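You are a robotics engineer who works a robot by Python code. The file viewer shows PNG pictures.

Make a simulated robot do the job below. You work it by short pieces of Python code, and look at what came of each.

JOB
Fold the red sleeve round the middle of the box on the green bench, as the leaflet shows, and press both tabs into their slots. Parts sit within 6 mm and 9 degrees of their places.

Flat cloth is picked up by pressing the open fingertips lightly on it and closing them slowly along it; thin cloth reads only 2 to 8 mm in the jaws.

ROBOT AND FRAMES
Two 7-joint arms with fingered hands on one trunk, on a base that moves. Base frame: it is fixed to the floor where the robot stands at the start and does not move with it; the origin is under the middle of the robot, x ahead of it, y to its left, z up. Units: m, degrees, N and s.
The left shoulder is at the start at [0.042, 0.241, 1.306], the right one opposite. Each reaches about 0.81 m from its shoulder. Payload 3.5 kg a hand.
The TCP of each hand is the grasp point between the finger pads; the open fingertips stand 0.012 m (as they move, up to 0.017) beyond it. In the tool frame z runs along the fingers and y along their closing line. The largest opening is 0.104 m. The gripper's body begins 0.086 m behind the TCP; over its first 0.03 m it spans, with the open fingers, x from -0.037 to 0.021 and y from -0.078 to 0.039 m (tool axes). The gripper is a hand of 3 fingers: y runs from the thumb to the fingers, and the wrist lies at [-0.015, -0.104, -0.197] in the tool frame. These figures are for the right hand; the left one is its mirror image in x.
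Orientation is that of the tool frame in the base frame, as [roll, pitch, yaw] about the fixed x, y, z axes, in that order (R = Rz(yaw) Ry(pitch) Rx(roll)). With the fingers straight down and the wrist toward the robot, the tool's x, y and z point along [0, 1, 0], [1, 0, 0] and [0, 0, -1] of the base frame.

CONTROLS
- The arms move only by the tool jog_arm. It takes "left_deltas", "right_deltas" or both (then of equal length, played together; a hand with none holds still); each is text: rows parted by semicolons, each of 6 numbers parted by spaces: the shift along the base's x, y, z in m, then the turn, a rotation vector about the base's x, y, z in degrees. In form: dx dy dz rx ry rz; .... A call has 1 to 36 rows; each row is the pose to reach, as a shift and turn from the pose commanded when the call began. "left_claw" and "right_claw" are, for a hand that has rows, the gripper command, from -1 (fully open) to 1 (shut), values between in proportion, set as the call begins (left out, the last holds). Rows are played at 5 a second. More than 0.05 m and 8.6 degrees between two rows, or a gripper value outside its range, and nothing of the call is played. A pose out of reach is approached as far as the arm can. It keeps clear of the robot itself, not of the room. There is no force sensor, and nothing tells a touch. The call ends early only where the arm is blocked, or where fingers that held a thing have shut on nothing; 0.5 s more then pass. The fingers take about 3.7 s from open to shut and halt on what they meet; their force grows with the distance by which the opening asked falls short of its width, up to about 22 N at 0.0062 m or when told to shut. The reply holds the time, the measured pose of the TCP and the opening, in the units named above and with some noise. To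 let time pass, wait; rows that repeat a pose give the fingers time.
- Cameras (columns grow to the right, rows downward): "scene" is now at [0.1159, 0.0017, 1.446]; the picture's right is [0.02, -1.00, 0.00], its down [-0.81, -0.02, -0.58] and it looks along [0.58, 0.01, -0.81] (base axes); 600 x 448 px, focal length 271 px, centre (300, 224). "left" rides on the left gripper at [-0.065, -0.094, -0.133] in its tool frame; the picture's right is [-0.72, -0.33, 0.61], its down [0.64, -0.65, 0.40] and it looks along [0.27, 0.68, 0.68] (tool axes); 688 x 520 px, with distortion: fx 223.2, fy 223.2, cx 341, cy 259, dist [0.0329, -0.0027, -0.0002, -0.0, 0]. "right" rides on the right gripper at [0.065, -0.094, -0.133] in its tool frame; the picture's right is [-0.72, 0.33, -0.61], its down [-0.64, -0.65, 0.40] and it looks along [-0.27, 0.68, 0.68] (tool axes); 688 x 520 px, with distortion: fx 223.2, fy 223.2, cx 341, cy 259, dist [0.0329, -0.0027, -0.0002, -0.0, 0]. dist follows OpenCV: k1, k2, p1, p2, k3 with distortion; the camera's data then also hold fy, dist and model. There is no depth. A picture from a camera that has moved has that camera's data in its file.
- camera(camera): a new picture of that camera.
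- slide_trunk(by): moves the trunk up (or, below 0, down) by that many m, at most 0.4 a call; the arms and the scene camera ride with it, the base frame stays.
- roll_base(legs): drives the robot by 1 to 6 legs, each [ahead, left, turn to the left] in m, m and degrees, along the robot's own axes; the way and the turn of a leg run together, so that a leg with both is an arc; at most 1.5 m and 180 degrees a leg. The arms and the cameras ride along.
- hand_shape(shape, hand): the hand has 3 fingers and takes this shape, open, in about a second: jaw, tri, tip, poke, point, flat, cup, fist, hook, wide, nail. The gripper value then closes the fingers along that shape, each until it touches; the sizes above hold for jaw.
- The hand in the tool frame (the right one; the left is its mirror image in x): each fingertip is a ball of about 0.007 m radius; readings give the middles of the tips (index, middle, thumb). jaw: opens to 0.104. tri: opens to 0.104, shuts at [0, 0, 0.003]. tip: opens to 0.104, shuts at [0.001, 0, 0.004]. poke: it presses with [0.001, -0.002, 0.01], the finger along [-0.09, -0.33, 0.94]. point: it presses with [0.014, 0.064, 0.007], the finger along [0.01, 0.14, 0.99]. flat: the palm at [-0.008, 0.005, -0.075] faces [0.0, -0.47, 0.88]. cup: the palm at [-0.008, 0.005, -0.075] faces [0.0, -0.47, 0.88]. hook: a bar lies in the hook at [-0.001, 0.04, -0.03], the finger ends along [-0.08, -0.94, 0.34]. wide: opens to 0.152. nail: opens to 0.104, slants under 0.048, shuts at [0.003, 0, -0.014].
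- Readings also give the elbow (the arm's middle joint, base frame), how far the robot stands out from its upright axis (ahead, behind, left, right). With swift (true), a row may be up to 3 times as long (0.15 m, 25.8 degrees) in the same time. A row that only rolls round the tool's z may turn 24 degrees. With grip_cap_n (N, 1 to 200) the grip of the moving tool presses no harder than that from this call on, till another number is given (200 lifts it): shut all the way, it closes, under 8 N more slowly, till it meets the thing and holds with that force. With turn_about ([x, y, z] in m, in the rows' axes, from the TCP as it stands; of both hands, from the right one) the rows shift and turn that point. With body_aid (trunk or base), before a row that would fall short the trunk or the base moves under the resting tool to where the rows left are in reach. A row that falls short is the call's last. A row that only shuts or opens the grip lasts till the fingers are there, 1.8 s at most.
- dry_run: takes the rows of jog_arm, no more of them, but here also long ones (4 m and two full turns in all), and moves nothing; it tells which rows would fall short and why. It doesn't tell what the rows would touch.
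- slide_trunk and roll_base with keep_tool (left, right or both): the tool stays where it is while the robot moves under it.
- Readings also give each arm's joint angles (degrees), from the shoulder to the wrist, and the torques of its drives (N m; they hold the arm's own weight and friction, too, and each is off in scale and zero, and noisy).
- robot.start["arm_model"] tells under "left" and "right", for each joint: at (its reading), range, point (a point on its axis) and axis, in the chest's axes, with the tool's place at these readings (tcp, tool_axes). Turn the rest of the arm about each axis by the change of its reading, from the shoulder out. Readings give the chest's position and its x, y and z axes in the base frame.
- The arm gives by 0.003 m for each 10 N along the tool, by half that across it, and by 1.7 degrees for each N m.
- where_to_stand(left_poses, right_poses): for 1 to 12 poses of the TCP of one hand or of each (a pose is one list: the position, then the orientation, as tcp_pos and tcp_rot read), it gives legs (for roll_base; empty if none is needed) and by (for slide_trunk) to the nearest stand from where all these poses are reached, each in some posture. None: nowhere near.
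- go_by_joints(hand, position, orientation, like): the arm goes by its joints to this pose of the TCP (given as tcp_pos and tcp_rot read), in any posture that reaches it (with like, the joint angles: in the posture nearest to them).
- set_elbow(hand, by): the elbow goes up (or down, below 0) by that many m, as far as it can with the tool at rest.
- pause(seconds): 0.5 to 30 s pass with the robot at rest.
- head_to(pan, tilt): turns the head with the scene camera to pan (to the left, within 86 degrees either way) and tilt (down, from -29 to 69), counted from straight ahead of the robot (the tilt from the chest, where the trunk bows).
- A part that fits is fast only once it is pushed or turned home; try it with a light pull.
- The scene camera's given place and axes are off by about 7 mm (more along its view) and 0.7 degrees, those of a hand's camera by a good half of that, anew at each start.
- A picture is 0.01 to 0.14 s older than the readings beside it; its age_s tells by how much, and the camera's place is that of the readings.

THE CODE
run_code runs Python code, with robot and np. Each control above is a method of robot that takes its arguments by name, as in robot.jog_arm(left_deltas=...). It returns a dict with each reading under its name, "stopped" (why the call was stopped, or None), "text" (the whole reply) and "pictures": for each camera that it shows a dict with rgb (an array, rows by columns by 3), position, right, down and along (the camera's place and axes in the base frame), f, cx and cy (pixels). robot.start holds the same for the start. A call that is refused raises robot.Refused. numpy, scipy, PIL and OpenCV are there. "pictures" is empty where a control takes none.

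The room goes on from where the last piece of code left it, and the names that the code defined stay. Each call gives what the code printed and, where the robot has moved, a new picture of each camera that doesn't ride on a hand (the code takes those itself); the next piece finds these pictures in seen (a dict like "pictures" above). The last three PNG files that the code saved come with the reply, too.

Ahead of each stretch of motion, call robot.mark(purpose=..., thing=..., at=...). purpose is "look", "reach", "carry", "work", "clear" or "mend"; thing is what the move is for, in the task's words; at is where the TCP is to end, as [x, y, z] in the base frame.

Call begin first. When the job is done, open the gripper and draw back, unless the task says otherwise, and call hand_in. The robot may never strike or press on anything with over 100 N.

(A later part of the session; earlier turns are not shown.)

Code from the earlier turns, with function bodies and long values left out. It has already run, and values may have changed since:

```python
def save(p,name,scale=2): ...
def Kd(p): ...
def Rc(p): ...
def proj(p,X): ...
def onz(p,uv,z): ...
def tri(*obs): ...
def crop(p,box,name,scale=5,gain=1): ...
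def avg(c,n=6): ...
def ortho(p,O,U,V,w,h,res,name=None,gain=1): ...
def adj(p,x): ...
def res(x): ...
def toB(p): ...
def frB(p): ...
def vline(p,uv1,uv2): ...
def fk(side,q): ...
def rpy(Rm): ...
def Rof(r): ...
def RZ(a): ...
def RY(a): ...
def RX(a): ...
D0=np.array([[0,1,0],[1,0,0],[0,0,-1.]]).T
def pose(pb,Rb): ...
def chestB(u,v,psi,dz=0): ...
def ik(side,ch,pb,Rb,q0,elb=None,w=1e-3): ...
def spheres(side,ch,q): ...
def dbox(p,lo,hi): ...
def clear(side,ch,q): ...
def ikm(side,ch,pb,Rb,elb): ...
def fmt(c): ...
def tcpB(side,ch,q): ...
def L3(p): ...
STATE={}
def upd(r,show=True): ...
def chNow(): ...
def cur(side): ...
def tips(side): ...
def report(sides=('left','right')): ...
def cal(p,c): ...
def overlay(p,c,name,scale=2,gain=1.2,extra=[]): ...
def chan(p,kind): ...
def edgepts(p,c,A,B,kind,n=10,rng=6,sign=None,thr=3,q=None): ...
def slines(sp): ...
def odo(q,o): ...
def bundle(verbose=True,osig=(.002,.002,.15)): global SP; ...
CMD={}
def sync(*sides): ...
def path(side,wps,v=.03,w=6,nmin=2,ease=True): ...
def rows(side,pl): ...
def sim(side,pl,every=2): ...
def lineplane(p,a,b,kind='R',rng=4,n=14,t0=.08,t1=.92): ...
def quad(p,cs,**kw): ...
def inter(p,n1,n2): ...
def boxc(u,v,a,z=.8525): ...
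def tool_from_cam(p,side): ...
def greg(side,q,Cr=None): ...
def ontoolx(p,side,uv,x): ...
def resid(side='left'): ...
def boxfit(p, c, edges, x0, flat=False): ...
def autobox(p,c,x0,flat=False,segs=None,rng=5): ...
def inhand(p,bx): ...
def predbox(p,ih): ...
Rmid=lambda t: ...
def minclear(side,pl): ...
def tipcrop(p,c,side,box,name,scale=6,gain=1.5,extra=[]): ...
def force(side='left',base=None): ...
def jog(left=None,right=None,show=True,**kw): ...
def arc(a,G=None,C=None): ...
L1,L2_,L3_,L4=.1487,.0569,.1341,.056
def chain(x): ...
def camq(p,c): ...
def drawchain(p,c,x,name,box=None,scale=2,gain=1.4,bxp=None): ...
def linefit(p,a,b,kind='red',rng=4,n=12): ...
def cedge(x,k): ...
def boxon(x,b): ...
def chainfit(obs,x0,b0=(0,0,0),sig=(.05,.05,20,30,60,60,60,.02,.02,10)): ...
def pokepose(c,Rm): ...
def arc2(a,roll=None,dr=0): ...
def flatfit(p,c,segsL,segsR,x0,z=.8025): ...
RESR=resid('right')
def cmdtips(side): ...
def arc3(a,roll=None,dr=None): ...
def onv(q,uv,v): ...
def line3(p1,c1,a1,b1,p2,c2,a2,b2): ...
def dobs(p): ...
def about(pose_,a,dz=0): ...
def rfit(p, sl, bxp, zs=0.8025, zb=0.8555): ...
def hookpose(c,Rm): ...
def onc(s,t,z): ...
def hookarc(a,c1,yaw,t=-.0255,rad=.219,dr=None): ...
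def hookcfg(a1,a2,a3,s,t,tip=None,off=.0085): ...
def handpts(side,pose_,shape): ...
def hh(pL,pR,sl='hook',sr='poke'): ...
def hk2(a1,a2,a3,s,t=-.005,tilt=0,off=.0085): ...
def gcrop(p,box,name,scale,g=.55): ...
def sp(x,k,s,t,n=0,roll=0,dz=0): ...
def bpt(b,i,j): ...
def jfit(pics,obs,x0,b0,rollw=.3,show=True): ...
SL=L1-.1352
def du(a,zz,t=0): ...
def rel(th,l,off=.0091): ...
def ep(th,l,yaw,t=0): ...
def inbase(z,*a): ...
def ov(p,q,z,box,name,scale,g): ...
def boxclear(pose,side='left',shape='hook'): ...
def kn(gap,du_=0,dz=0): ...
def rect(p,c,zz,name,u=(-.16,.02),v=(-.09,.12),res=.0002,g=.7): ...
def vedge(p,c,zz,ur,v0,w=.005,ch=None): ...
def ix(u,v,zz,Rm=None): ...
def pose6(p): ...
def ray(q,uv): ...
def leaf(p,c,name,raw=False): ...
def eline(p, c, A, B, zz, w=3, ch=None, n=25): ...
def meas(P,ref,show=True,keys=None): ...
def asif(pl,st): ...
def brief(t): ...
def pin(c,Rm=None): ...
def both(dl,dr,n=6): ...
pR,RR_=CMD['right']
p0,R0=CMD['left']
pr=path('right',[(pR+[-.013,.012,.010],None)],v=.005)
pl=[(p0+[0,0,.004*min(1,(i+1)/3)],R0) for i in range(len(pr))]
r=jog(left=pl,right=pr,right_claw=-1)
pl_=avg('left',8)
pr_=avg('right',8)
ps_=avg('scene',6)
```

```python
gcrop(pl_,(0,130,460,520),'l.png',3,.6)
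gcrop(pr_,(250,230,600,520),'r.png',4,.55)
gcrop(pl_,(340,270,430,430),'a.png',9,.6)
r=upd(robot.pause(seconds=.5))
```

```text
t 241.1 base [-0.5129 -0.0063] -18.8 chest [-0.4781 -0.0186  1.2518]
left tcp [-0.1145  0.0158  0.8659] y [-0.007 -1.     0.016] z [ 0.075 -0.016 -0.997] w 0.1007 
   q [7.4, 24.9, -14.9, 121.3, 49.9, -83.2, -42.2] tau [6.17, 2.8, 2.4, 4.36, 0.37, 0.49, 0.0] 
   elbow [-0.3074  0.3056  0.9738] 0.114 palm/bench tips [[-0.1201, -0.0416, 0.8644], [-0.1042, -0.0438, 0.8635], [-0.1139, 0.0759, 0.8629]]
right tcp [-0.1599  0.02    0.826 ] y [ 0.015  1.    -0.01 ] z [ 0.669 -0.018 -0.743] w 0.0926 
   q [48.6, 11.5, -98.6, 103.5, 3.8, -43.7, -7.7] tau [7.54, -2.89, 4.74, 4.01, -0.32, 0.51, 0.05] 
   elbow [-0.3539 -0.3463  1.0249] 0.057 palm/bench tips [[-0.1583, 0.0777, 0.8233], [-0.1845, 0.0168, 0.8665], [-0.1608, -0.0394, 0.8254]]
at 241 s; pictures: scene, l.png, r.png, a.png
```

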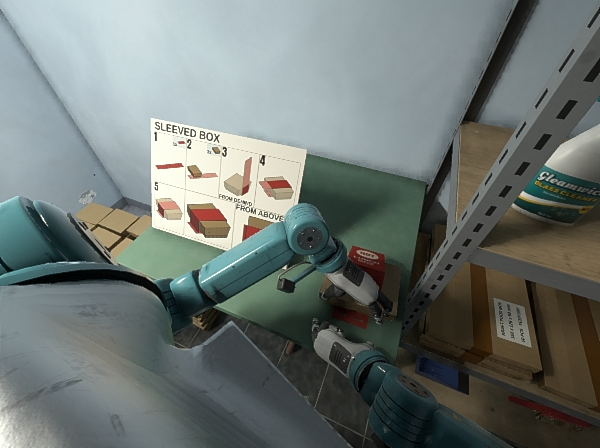

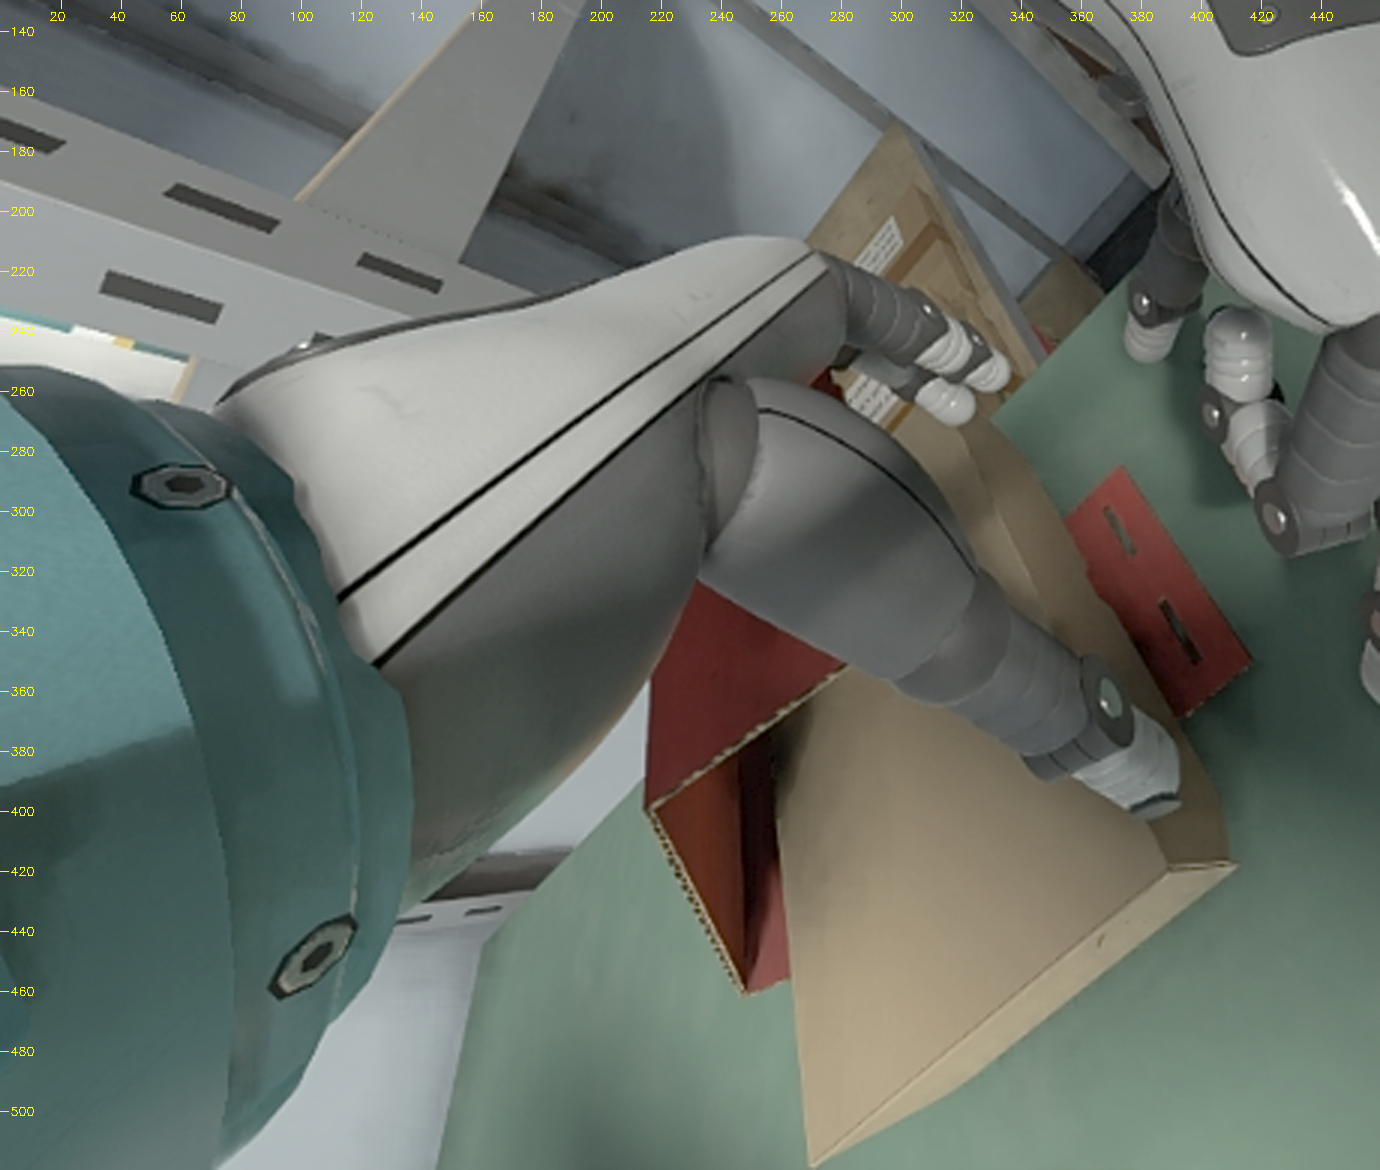

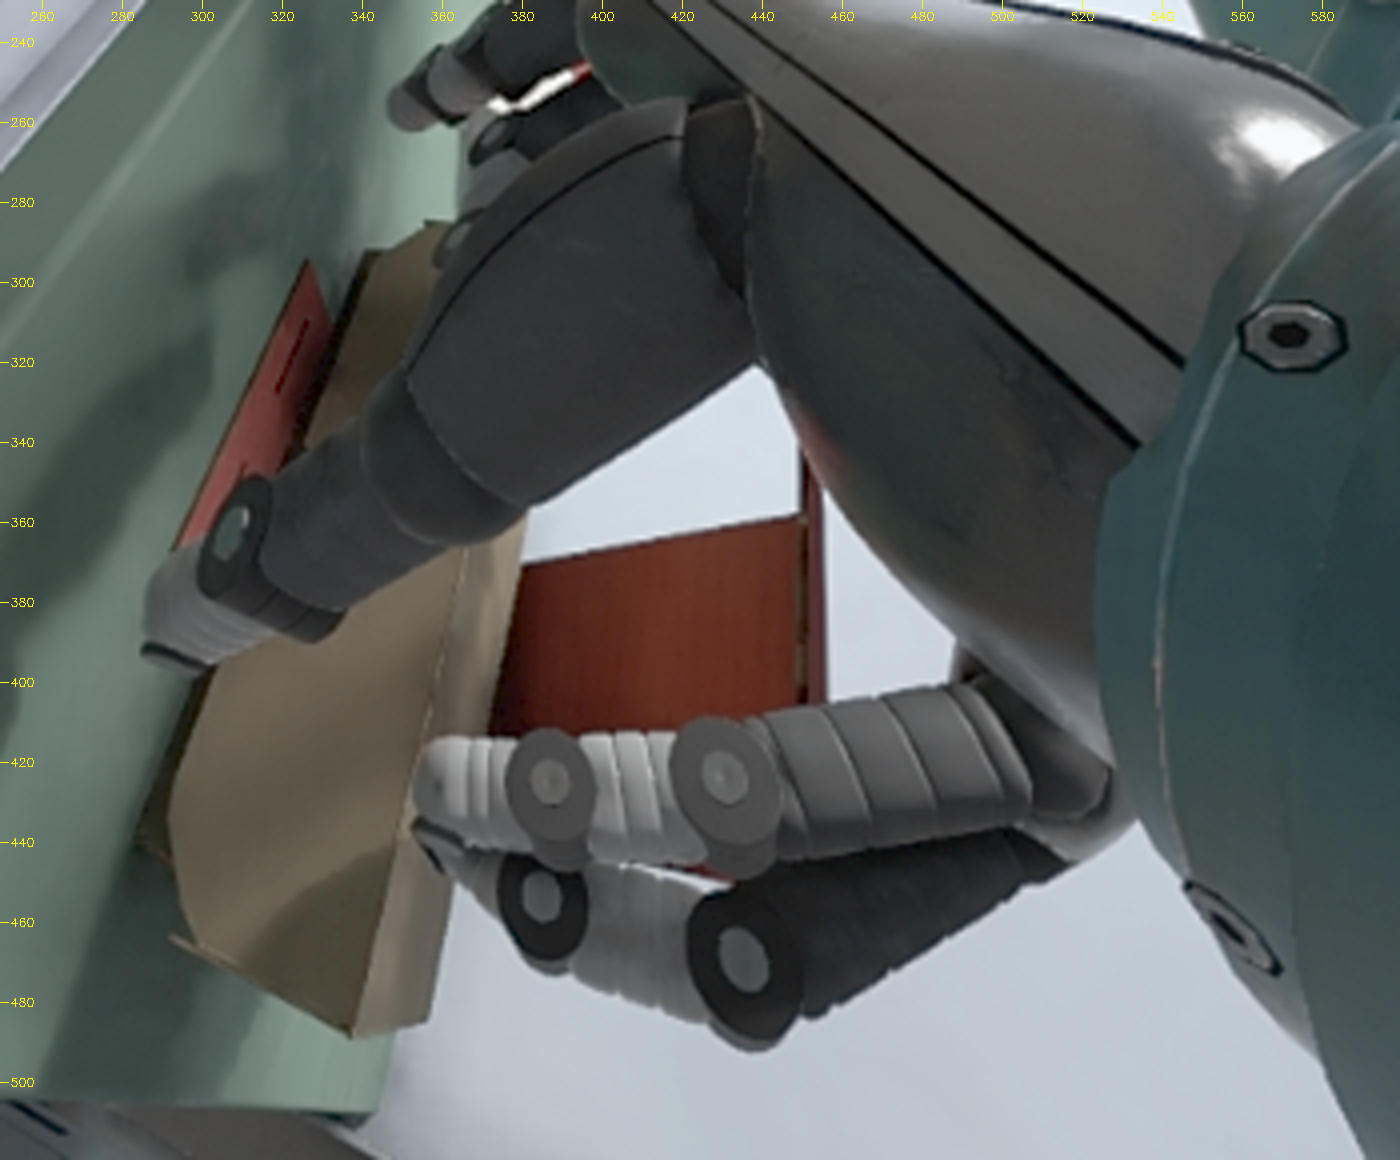

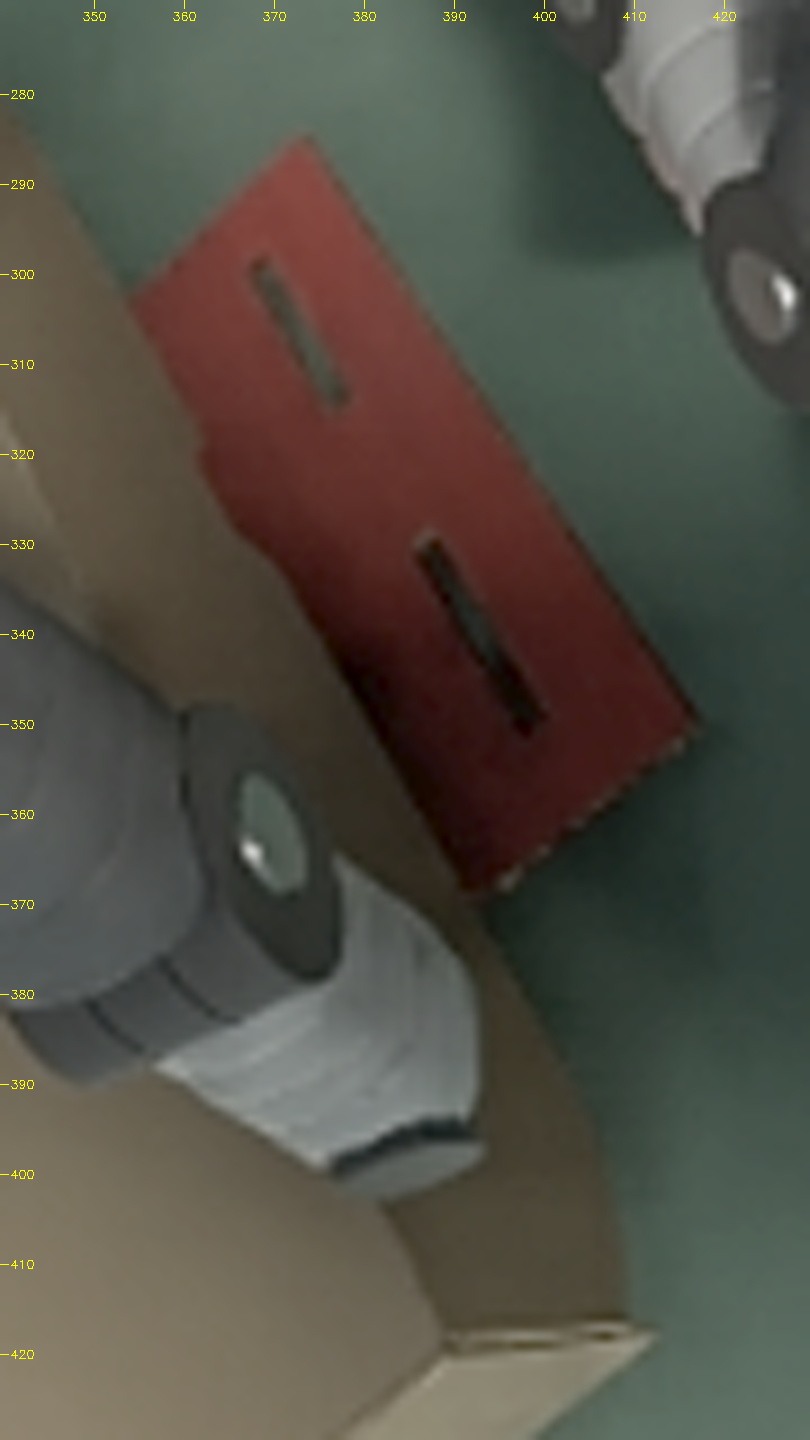

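```python
obs=[('left',(0,0,.04,.001),(417,349.5)),('left',(0,0,-.04,.001),(373.3,284.7)),('left',(0,SL,.031,.001),(398.6,350.3)),('left',(0,SL,-.031,.001),(368,298.6)),('left',(2,0,.04),(248,460.5)),('left',(3,0,.04),(216,399)),('left',(3,L4,-.04),(276.5,252.5)),('left',('b',-1,1),(389,418.6)),('left',('b',1,1),(270,519)),
('right',(0,0,.04,.001),(326.3,294)),('right',('b',-1,-1),(337.7,488.5)),('right',('b',1,-1),(356.3,484.8)),
('scene',(2,0,.04,-.001),(352,245)),('scene',(2,0,-.04,-.001),(383.5,254.2)),('scene',(3,0,-.04),(384.3,272.5)),('scene',('b',1,-1),(400.7,267.3)),('scene',('b',-1,-1),(396.3,315.5)),('scene',(0,0,.04),(331,315.5)),('scene',(0,0,-.04),(365.7,328.3))]
z,cq=jfit({'left':pl_,'right':pr_,'scene':ps_},obs,np.array([.015,.015,3,0,62,78,58.]),[-.05,.012,3,.8555,0],rollw=2)
for k in range(1,4):print(np.round(chain(z[:7])[k][0],4))
drawchain(pr_,'right',z[:7],'r.png',(250,230,600,520),4,1.6,bxp=(z[8],z[9],z[10],z[11]))
drawchain(ps_,'scene',z[:7],'s.png',(270,230,430,380),8,1.4,bxp=(z[8],z[9],z[10],z[11]))
qs=cq['scene']
for uv in((402,330),(397,372),(411,270),(300,345),(272,330)):print(uv,toB(onz(qs,uv,.7995)))
```

```text
sleeve [ 0.0276  0.0177  2.4311  0.3264 64.8975 77.89   53.6205  0.0201] total 196.4 box [-0.0358  0.0122  4.594   0.856   0.0652] cams [-0.0006  0.0006 -0.0007  0.016   0.1219 -0.0787  0.0009 -0.0005  0.0006  0.2306 -0.0151 -0.1163 -0.0005 -0.0001  0.0006 -0.1098 -0.058  -0.0702]
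res [[-0.6, 0.6], [-0.4, -0.1], [0.4, -0.4], [0.1, -0.0], [0.4, 0.2], [-0.0, 0.0], [0.1, -0.1], [0.4, 0.1], [-0.4, -0.2], [0.4, 0.3], [-0.1, 0.1], [-0.1, -0.2], [-0.1, -0.2], [0.5, -0.1], [0.2, -0.2], [0.5, -0.9], [-0.3, 0.0], [-0.6, 0.7], [-0.2, 0.5]]
box rel (ideal -0.0676,0) [-0.0635 -0.0028] c3 [-0.0557  0.0141  0.9345] end [-0.1093  0.0118  0.9184] slot [-0.1075  0.012   0.8016]
[0.0276 0.0177 0.8023]
[0.0514 0.0187 0.854 ]
[-0.0557  0.0142  0.9345]
(402, 330) [-0.0893 -0.1028  0.7995]
(397, 372) [-0.1778 -0.1074  0.7995]
(411, 270) [ 0.0759 -0.0988  0.7995]
(300, 345) [-0.2067  0.0901  0.7995]
(272, 330) [-0.2021  0.159   0.7995]
at 241 s; pictures: r.png, s.png
```

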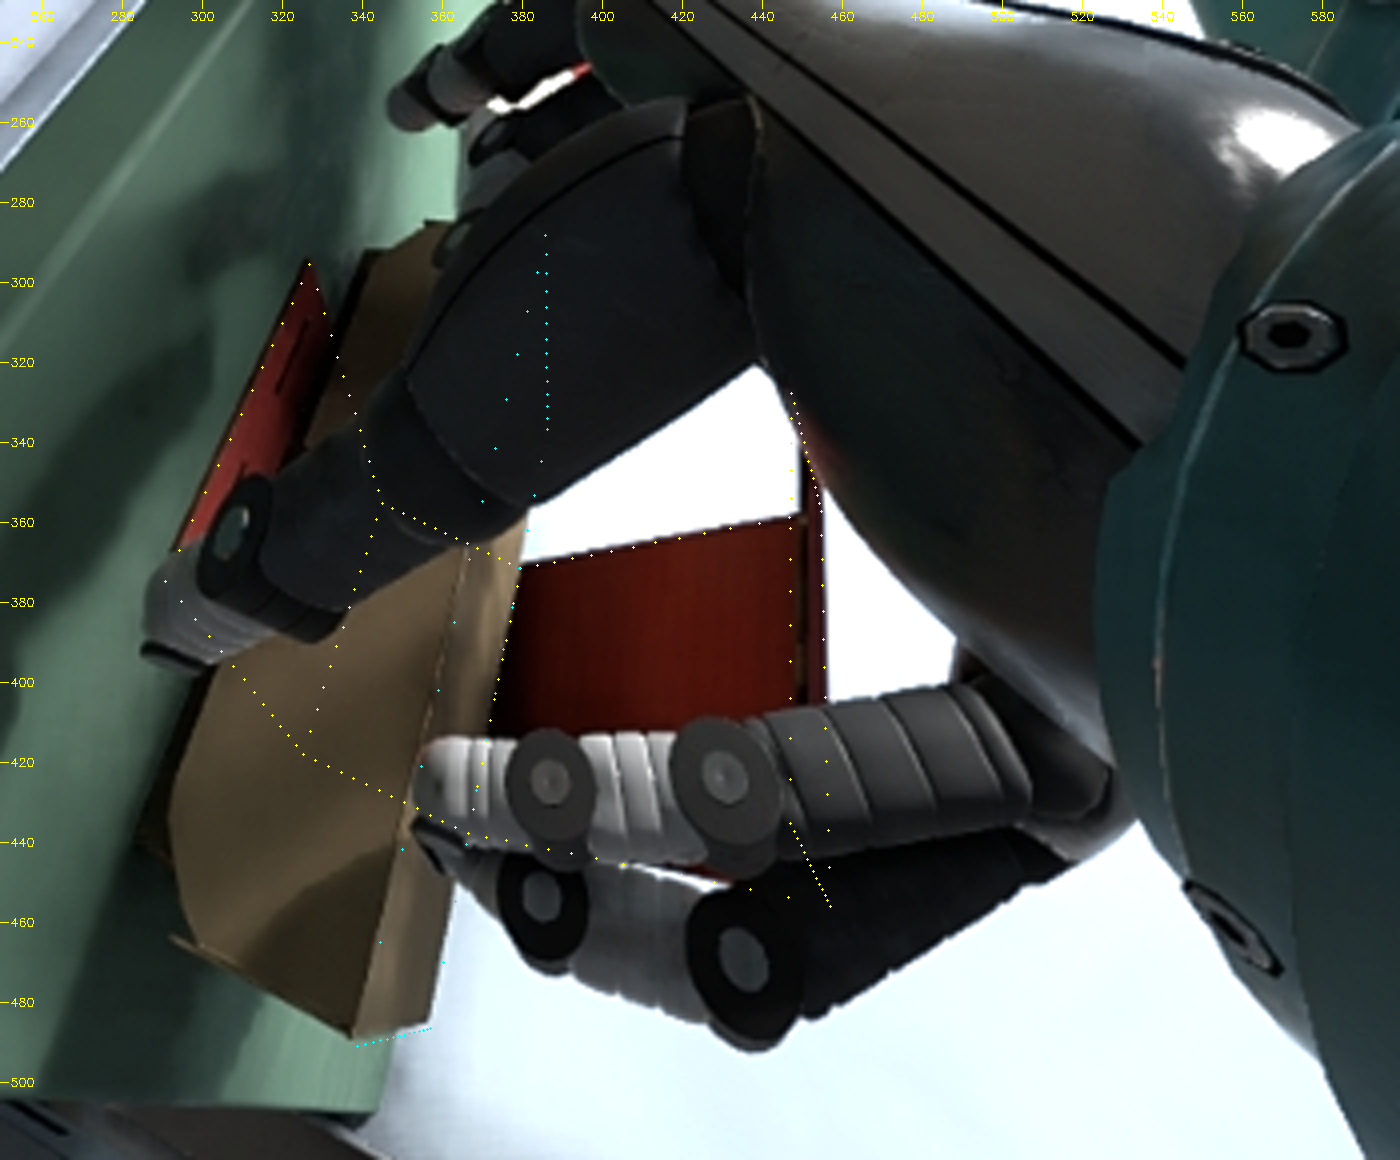

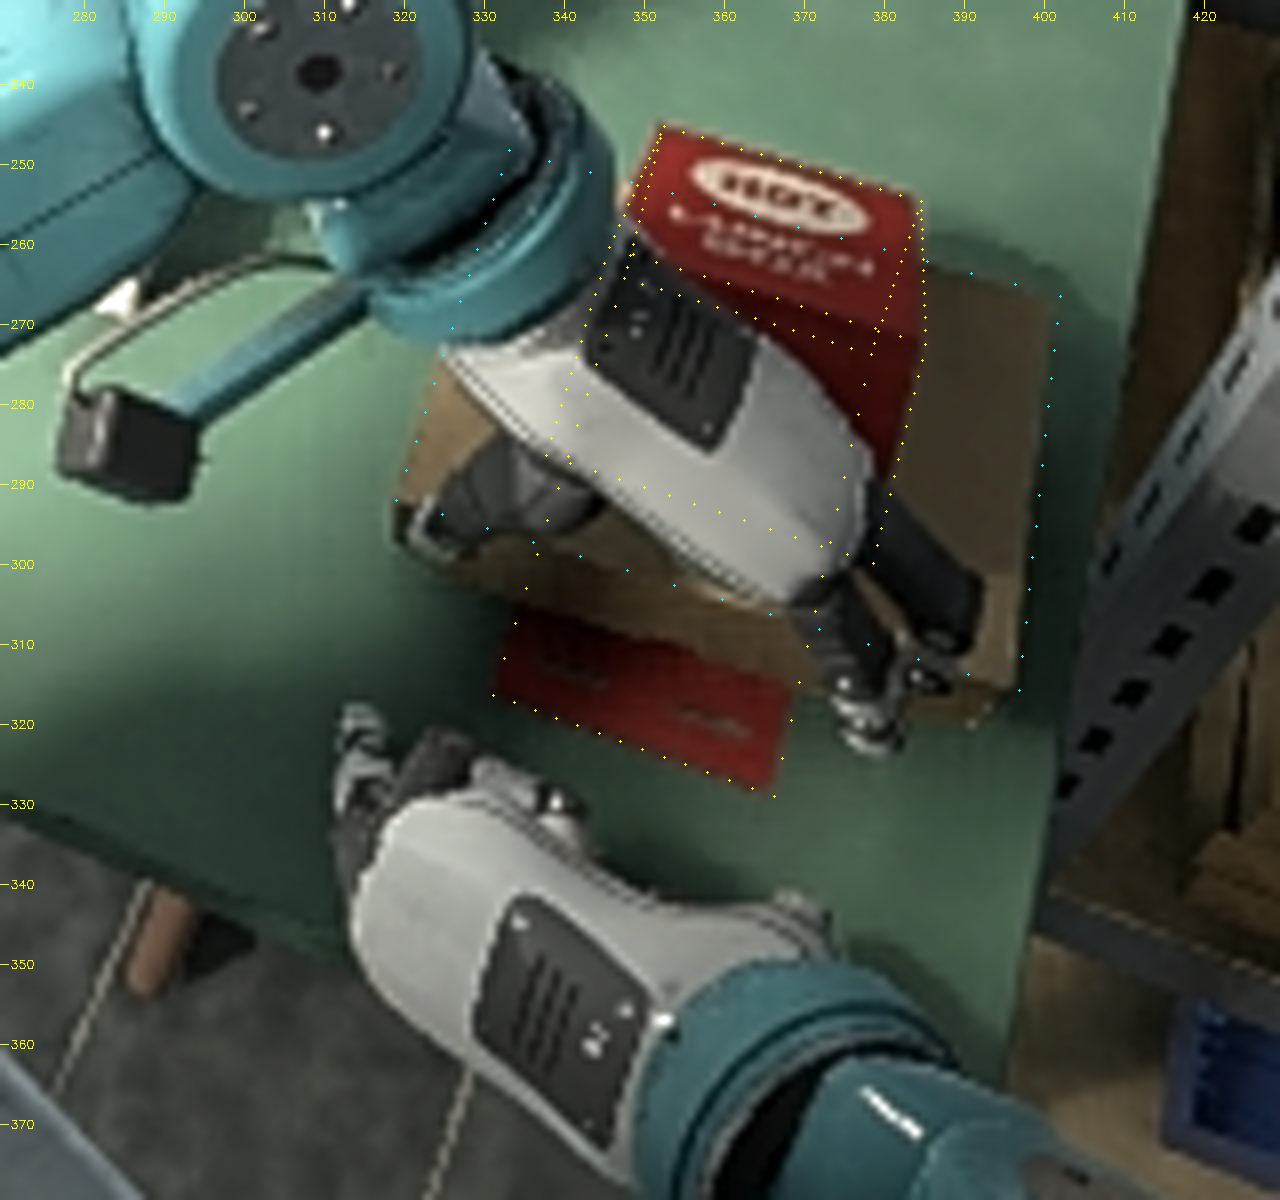

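```python
def csync():
    for s in('left','right'):
        c,Rm=cur(s);d=(cmdtips(s)[0]-tips(s)).mean(0);CMD[s]=(c+d,Rm);print(s,'cmd-meas',np.round(d,4))
csync()
def RS(t): return RZ(2.4)@RY(-t)@RZ(-90)@D0
WL=[([-.122,.017,.90],RS(5)),([-.10,.018,.945],RS(7)),([-.04,.02,.945],RS(12)),([.025,.022,.895],RS(17)),([.046,.0225,.866],RS(18)),([.045,.0225,.851],RS(18))]
pl=path('left',WL,v=.016,w=4)
Rp=RY(-42)@RZ(90)@D0
pr=path('right',[pin([-.175,.014,.816]),pin([-.176,.014,.8048])],v=.003)
n=max(len(pl),len(pr));pl+=[pl[-1]]*(n-len(pl));pr+=[pr[-1]]*(n-len(pr))
sim('left',pl,2)
print(n,robot.dry_run(left_deltas=rows('left',pl),right_deltas=rows('right',pr))['text'][:300],fmt(minclear('right',pr)),[float(hh(a,b,'jaw','jaw')) for a,b in zip(pl,pr)])
```

```text
left cmd-meas [-0.0001  0.0003  0.0017]
right cmd-meas [ 0.0003 -0.0011  0.0019]
  0 [-0.117  0.016  0.873] [  7.  25. -15. 123.  50. -84. -41.] 0.0 [-0.308  0.305  0.975] 0.116 palm/post
  2 [-0.122  0.017  0.899] [  8.  25. -14. 128.  48. -88. -35.] 0.0 [-0.303  0.303  0.975] 0.120 palm/post
  4 [-0.113  0.018  0.933] [ 13.  25. -13. 130.  50. -93. -32.] 0.0 [-0.281  0.297  0.98 ] 0.115 palm/post
  6 [-0.093  0.018  0.945] [ 17.  25. -13. 129.  51. -94. -32.] 0.0 [-0.265  0.293  0.985] 0.104 palm/post
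  8 [-0.061  0.019  0.945] [ 20.  26. -13. 124.  51. -92. -36.] 0.0 [-0.252  0.29   0.991] 0.089 palm/post
  10 [-0.031  0.02   0.944] [ 22.  26. -13. 119.  50. -90. -40.] 0.0 [-0.24   0.287  0.996] 0.080 palm/post
  12 [-0.006  0.021  0.928] [ 23.  26. -13. 113.  50. -85. -45.] 0.0 [-0.236  0.285  0.997] 0.078 palm/board
  14 [0.017 0.022 0.904] [ 23.  25. -14. 107.  48. -80. -50.] 0.0 [-0.236  0.281  0.996] 0.078 palm/post
  16 [0.039 0.022 0.881] [ 24.  24. -14. 100.  48. -75. -55.] 0.0 [-0.233  0.276  0.996] 0.079 palm/post
  18 [0.046 0.022 0.857] [ 24.  23. -15.  95.  48. -71. -59.] 0.0 [-0.237  0.272  0.993] 0.069 wrist/leaf
  19 [0.045 0.022 0.851] [ 23.  23. -15.  95.  48. -70. -59.] 0.0 [-0.238  0.272  0.992] 0.067 wrist/leaf
every row is in reach
left fingertips at the last pose, as now bent (base frame): [[0.619, -0.112, 0.847], [0.634, -0.106, 0.851], [0.58, 0.0, 0.849]]
20 every row is in reach
left fingertips at the last pose, as now bent (base frame): [[0.619, -0.112, 0.847], [0.634, -0.106, 0.851], [0.58, 0.0, 0.849]]
right fingertips at the last pose, as now bent (base frame): [[0.375, -0.084, 0.805], [0.372, -0.15, 0.848], [0.414, -0.195, 0.806]] 0.041 palm/bench [0.036, 0.045, 0.053, 0.068, 0.087, 0.103, 0.115, 0.128, 0.143, 0.158, 0.17, 0.178, 0.18, 0.175, 0.171, 0.168, 0.168, 0.163, 0.155, 0.151]
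at 245 s; pictures: scene
```

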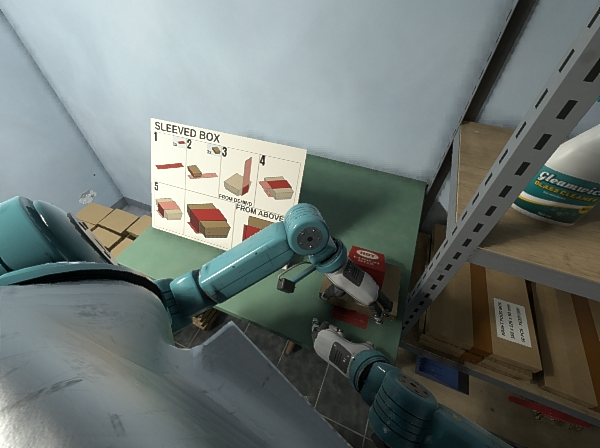

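```python
WL=[([-.132,.017,.895],RS(5)),([-.112,.018,.945],RS(7)),([-.04,.02,.95],RS(12)),([.022,.022,.902],RS(17)),([.045,.0225,.872],RS(18))]
pl=path('left',WL,v=.018,w=4)
pr=path('right',[pin([-.175,.014,.816]),pin([-.176,.014,.806])],v=.003)
n=max(len(pl),len(pr));pl+=[pl[-1]]*(n-len(pl));pr+=[pr[-1]]*(n-len(pr))
robot.mark(purpose='mend',thing='box, to be centred on the red sleeve',at=L3(frB([.045,.0225,.851])))
r=jog(left=pl,right=pr,right_claw=.42);print(force('left'),force('right',RESR),STATE['right_fingertips'])
pl_=avg('left',6);pr_=avg('right',6);ps_=avg('scene',4)
gcrop(pl_,(250,40,688,520),'l.png',3,.6)
gcrop(pr_,(250,230,550,520),'r.png',4,.55)
gcrop(ps_,(280,210,440,380),'s.png',8,.7)
```

```text
t 249.8 base [-0.5129 -0.0063] -18.8 chest [-0.4783 -0.0186  1.252 ]
left tcp [0.0456 0.0224 0.8717] y [ 0.036 -0.999 -0.003] z [ 0.304  0.014 -0.953] w 0.1007 
   q [24.9, 24.0, -15.1, 97.3, 48.2, -73.7, -56.7] tau [10.29, 2.8, 3.13, 4.81, 0.26, 0.52, 0.05] 
   elbow [-0.2292  0.2738  0.9969] 0.077 palm/post tips [[0.0431, -0.0351, 0.868], [0.0588, -0.0367, 0.8708], [0.0441, 0.0826, 0.8699]]
right tcp [-0.1777  0.0153  0.811 ] y [-0.004  1.     0.001] z [ 0.669  0.004 -0.743] w 0.0319 
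   q [45.5, 13.7, -99.4, 103.7, 0.2, -41.0, -7.5] tau [5.8, -2.01, 3.13, 2.61, 0.11, 0.11, 0.14] 
   elbow [-0.3705 -0.3561  1.0165] 0.044 palm/bench tips [[-0.1749, 0.0377, 0.8083], [-0.2029, 0.0121, 0.8527], [-0.1764, -0.0079, 0.8094]]
[ 0.8 -0.4 -1. ] [-2.4 -3.5  7.3] [[-0.0004, 0.0224, 0.004], [-0.0092, -0.003, -0.0478], [0.0001, -0.0232, 0.002]]
at 250 s; pictures: scene, l.png, r.png, s.png
```

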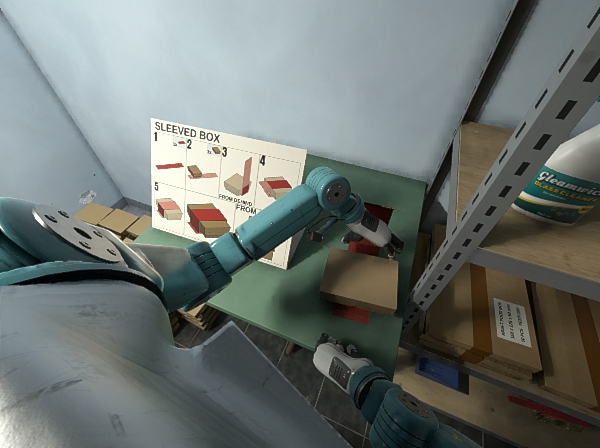

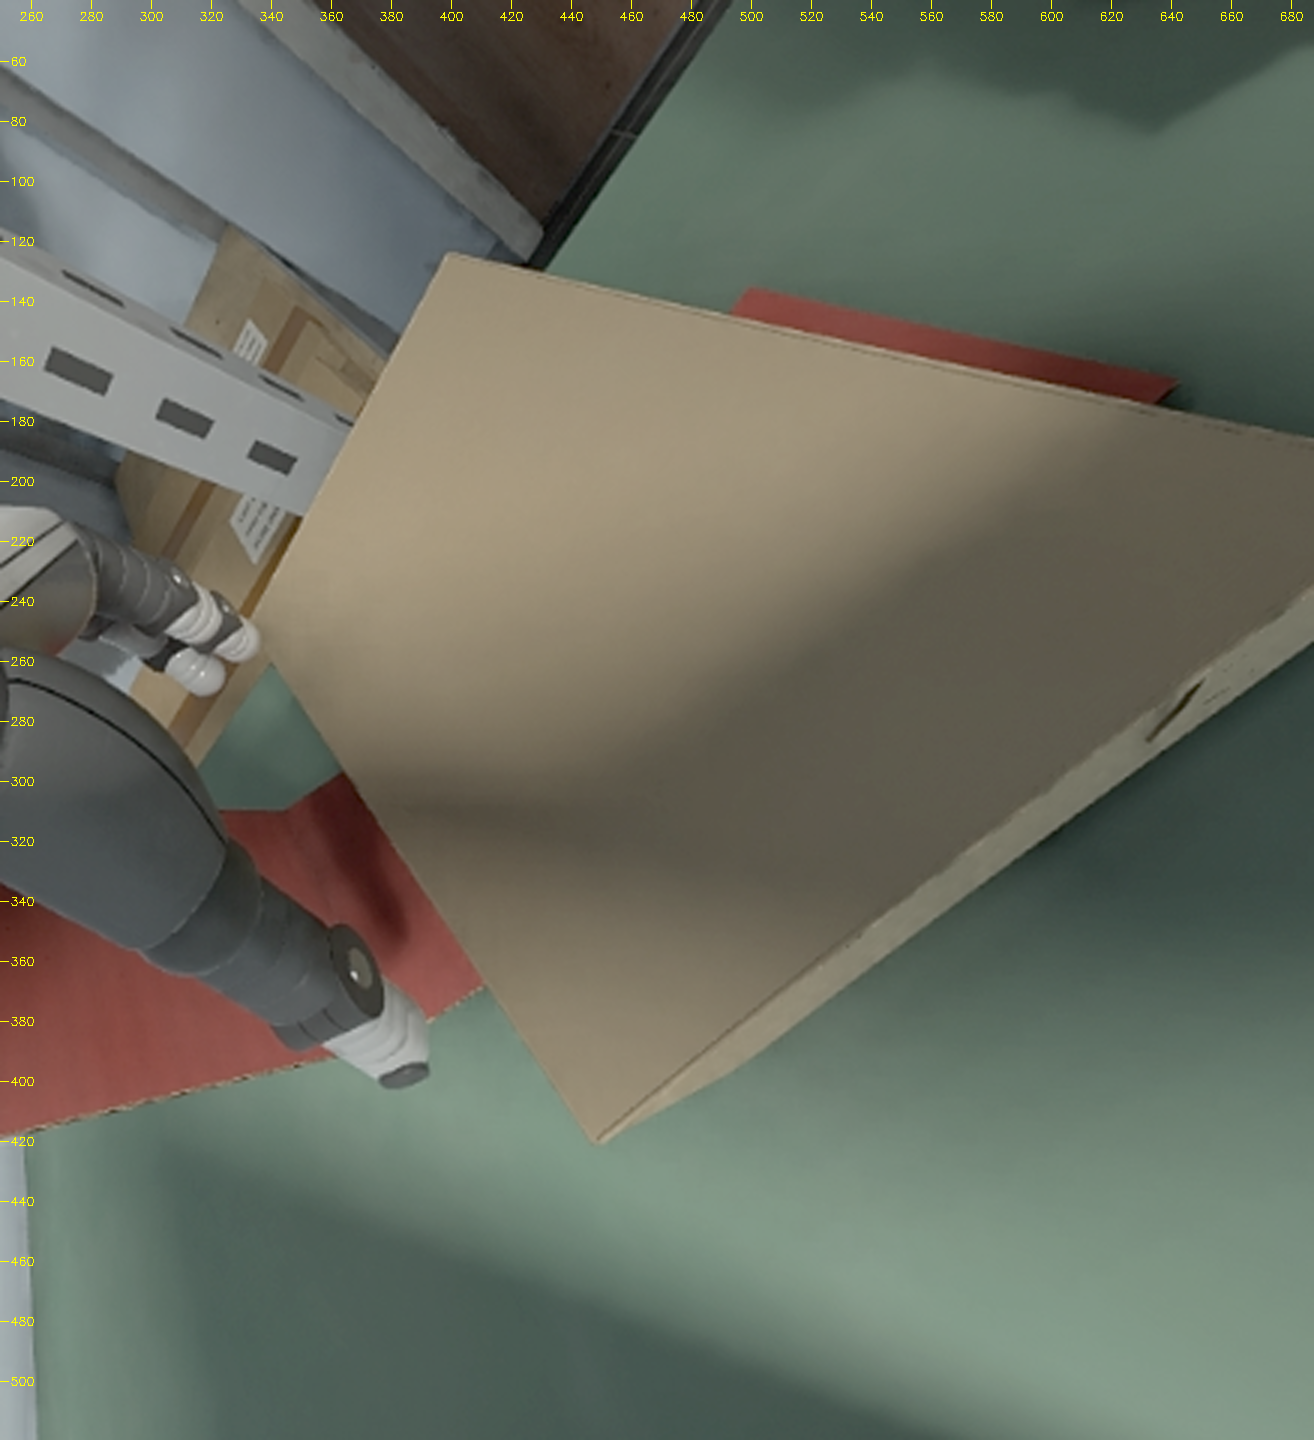

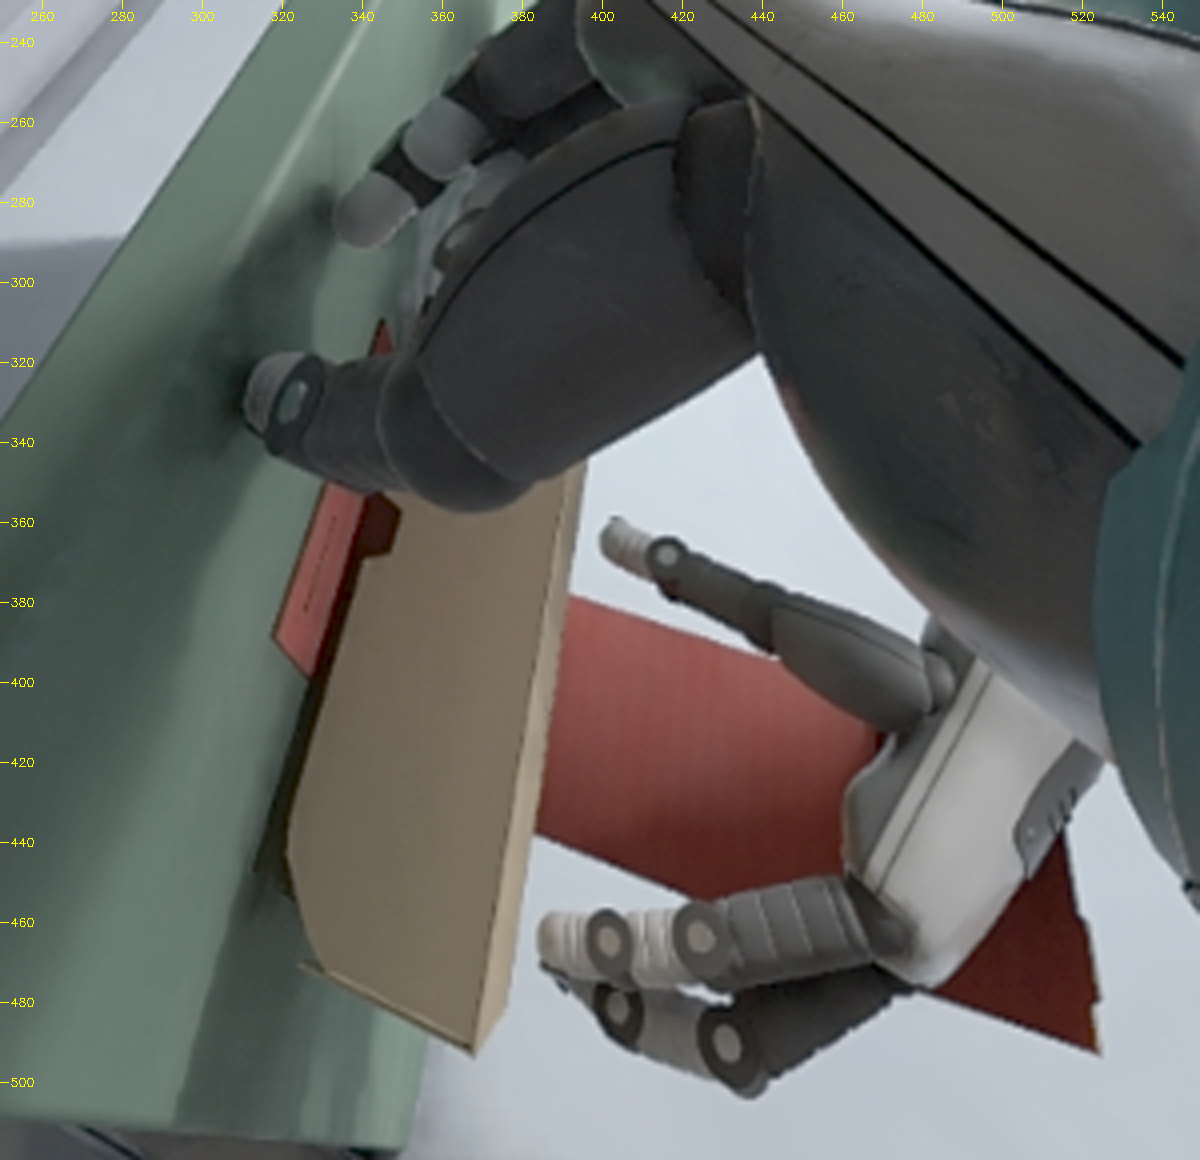

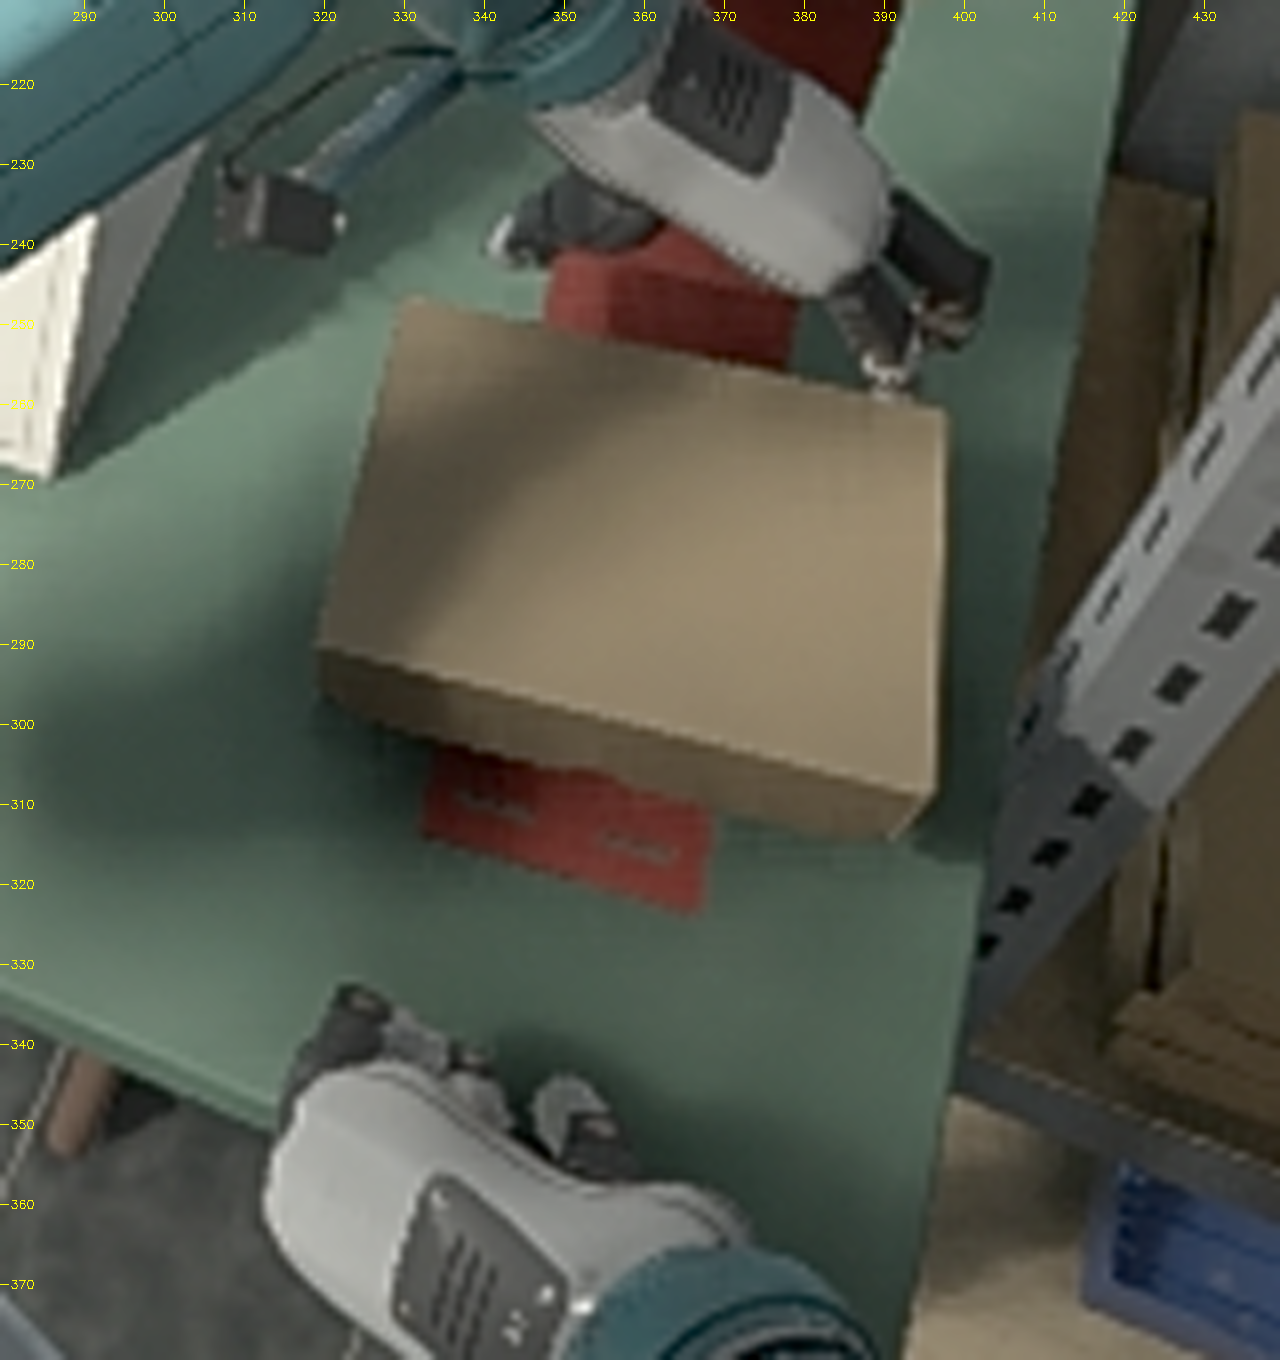

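```python
import inspect
pl_=avg('left',4); pr_=avg('right',4); ps_=avg('scene',4)
gcrop(ps_,(240,150,480,380),'s.png',4,0.8)
gcrop(pl_,(0,0,688,520),'l.png',1.5,0.8)
gcrop(pr_,(0,0,688,520),'r.png',1.5,0.8)
```

```text
at 250 s; pictures: s.png, l.png, r.png
```

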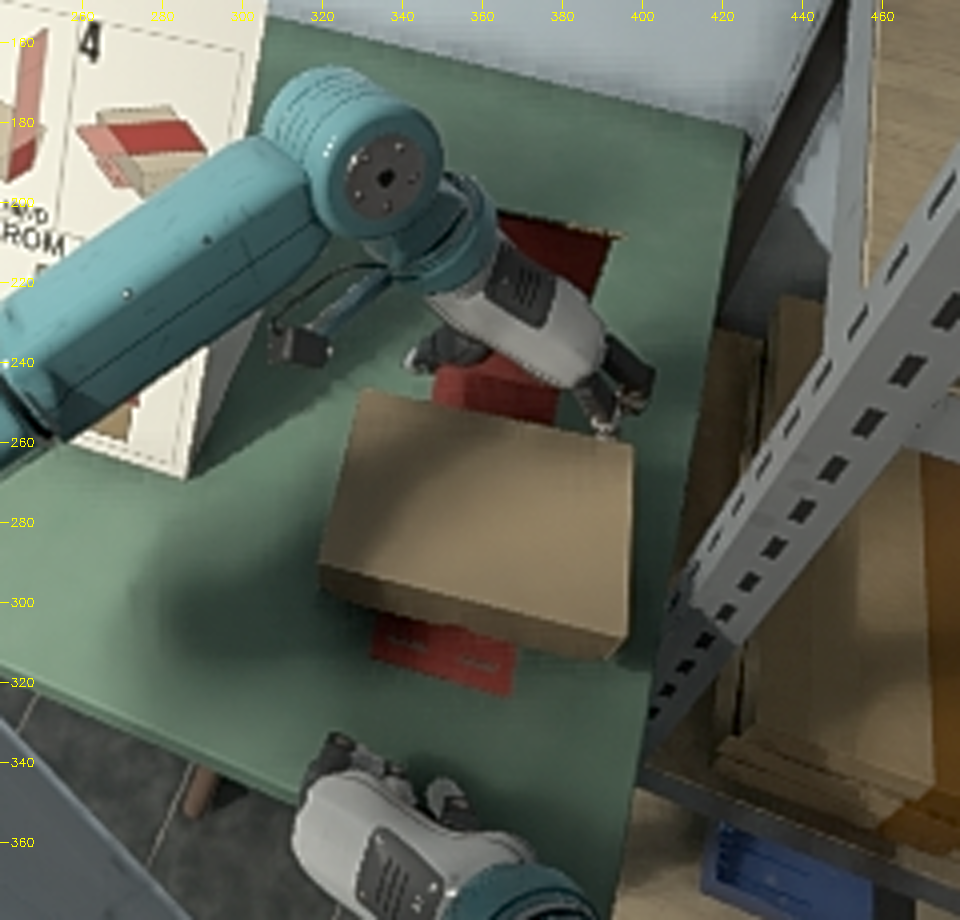

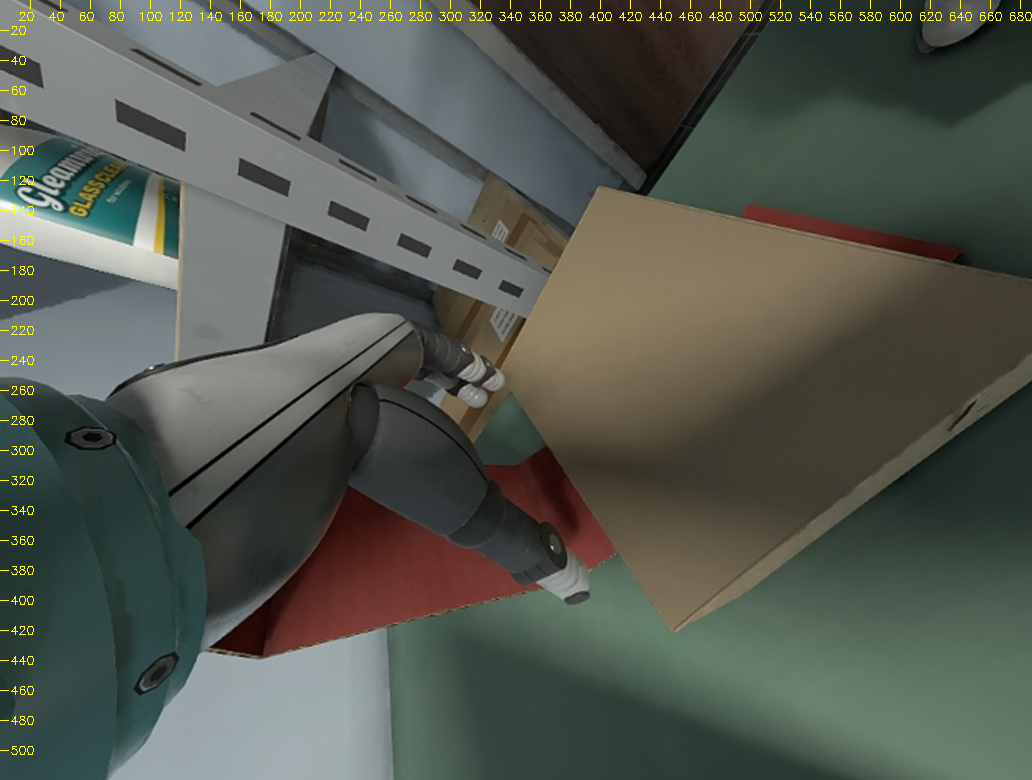

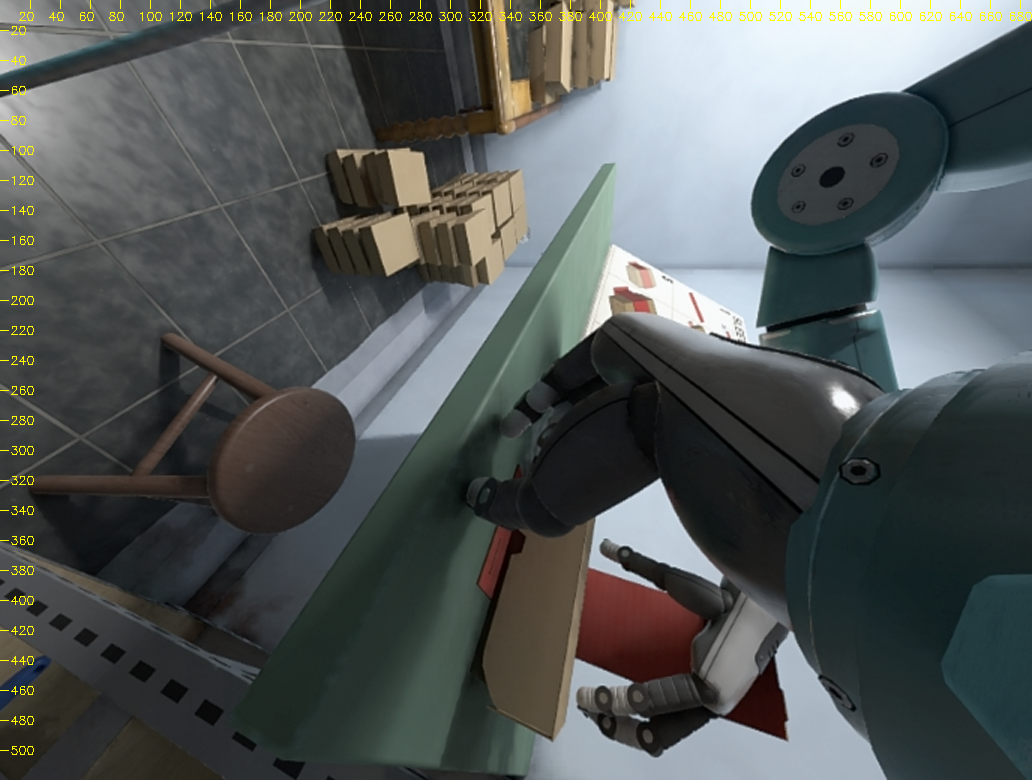

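```python
gcrop(pl_,(110,280,430,460),'l.png',3.5,0.7)
gcrop(pr_,(300,290,560,510),'r.png',4,0.7)
gcrop(ps_,(310,190,410,330),'s.png',7,0.8)
```

```text
at 250 s; pictures: l.png, r.png, s.png
```

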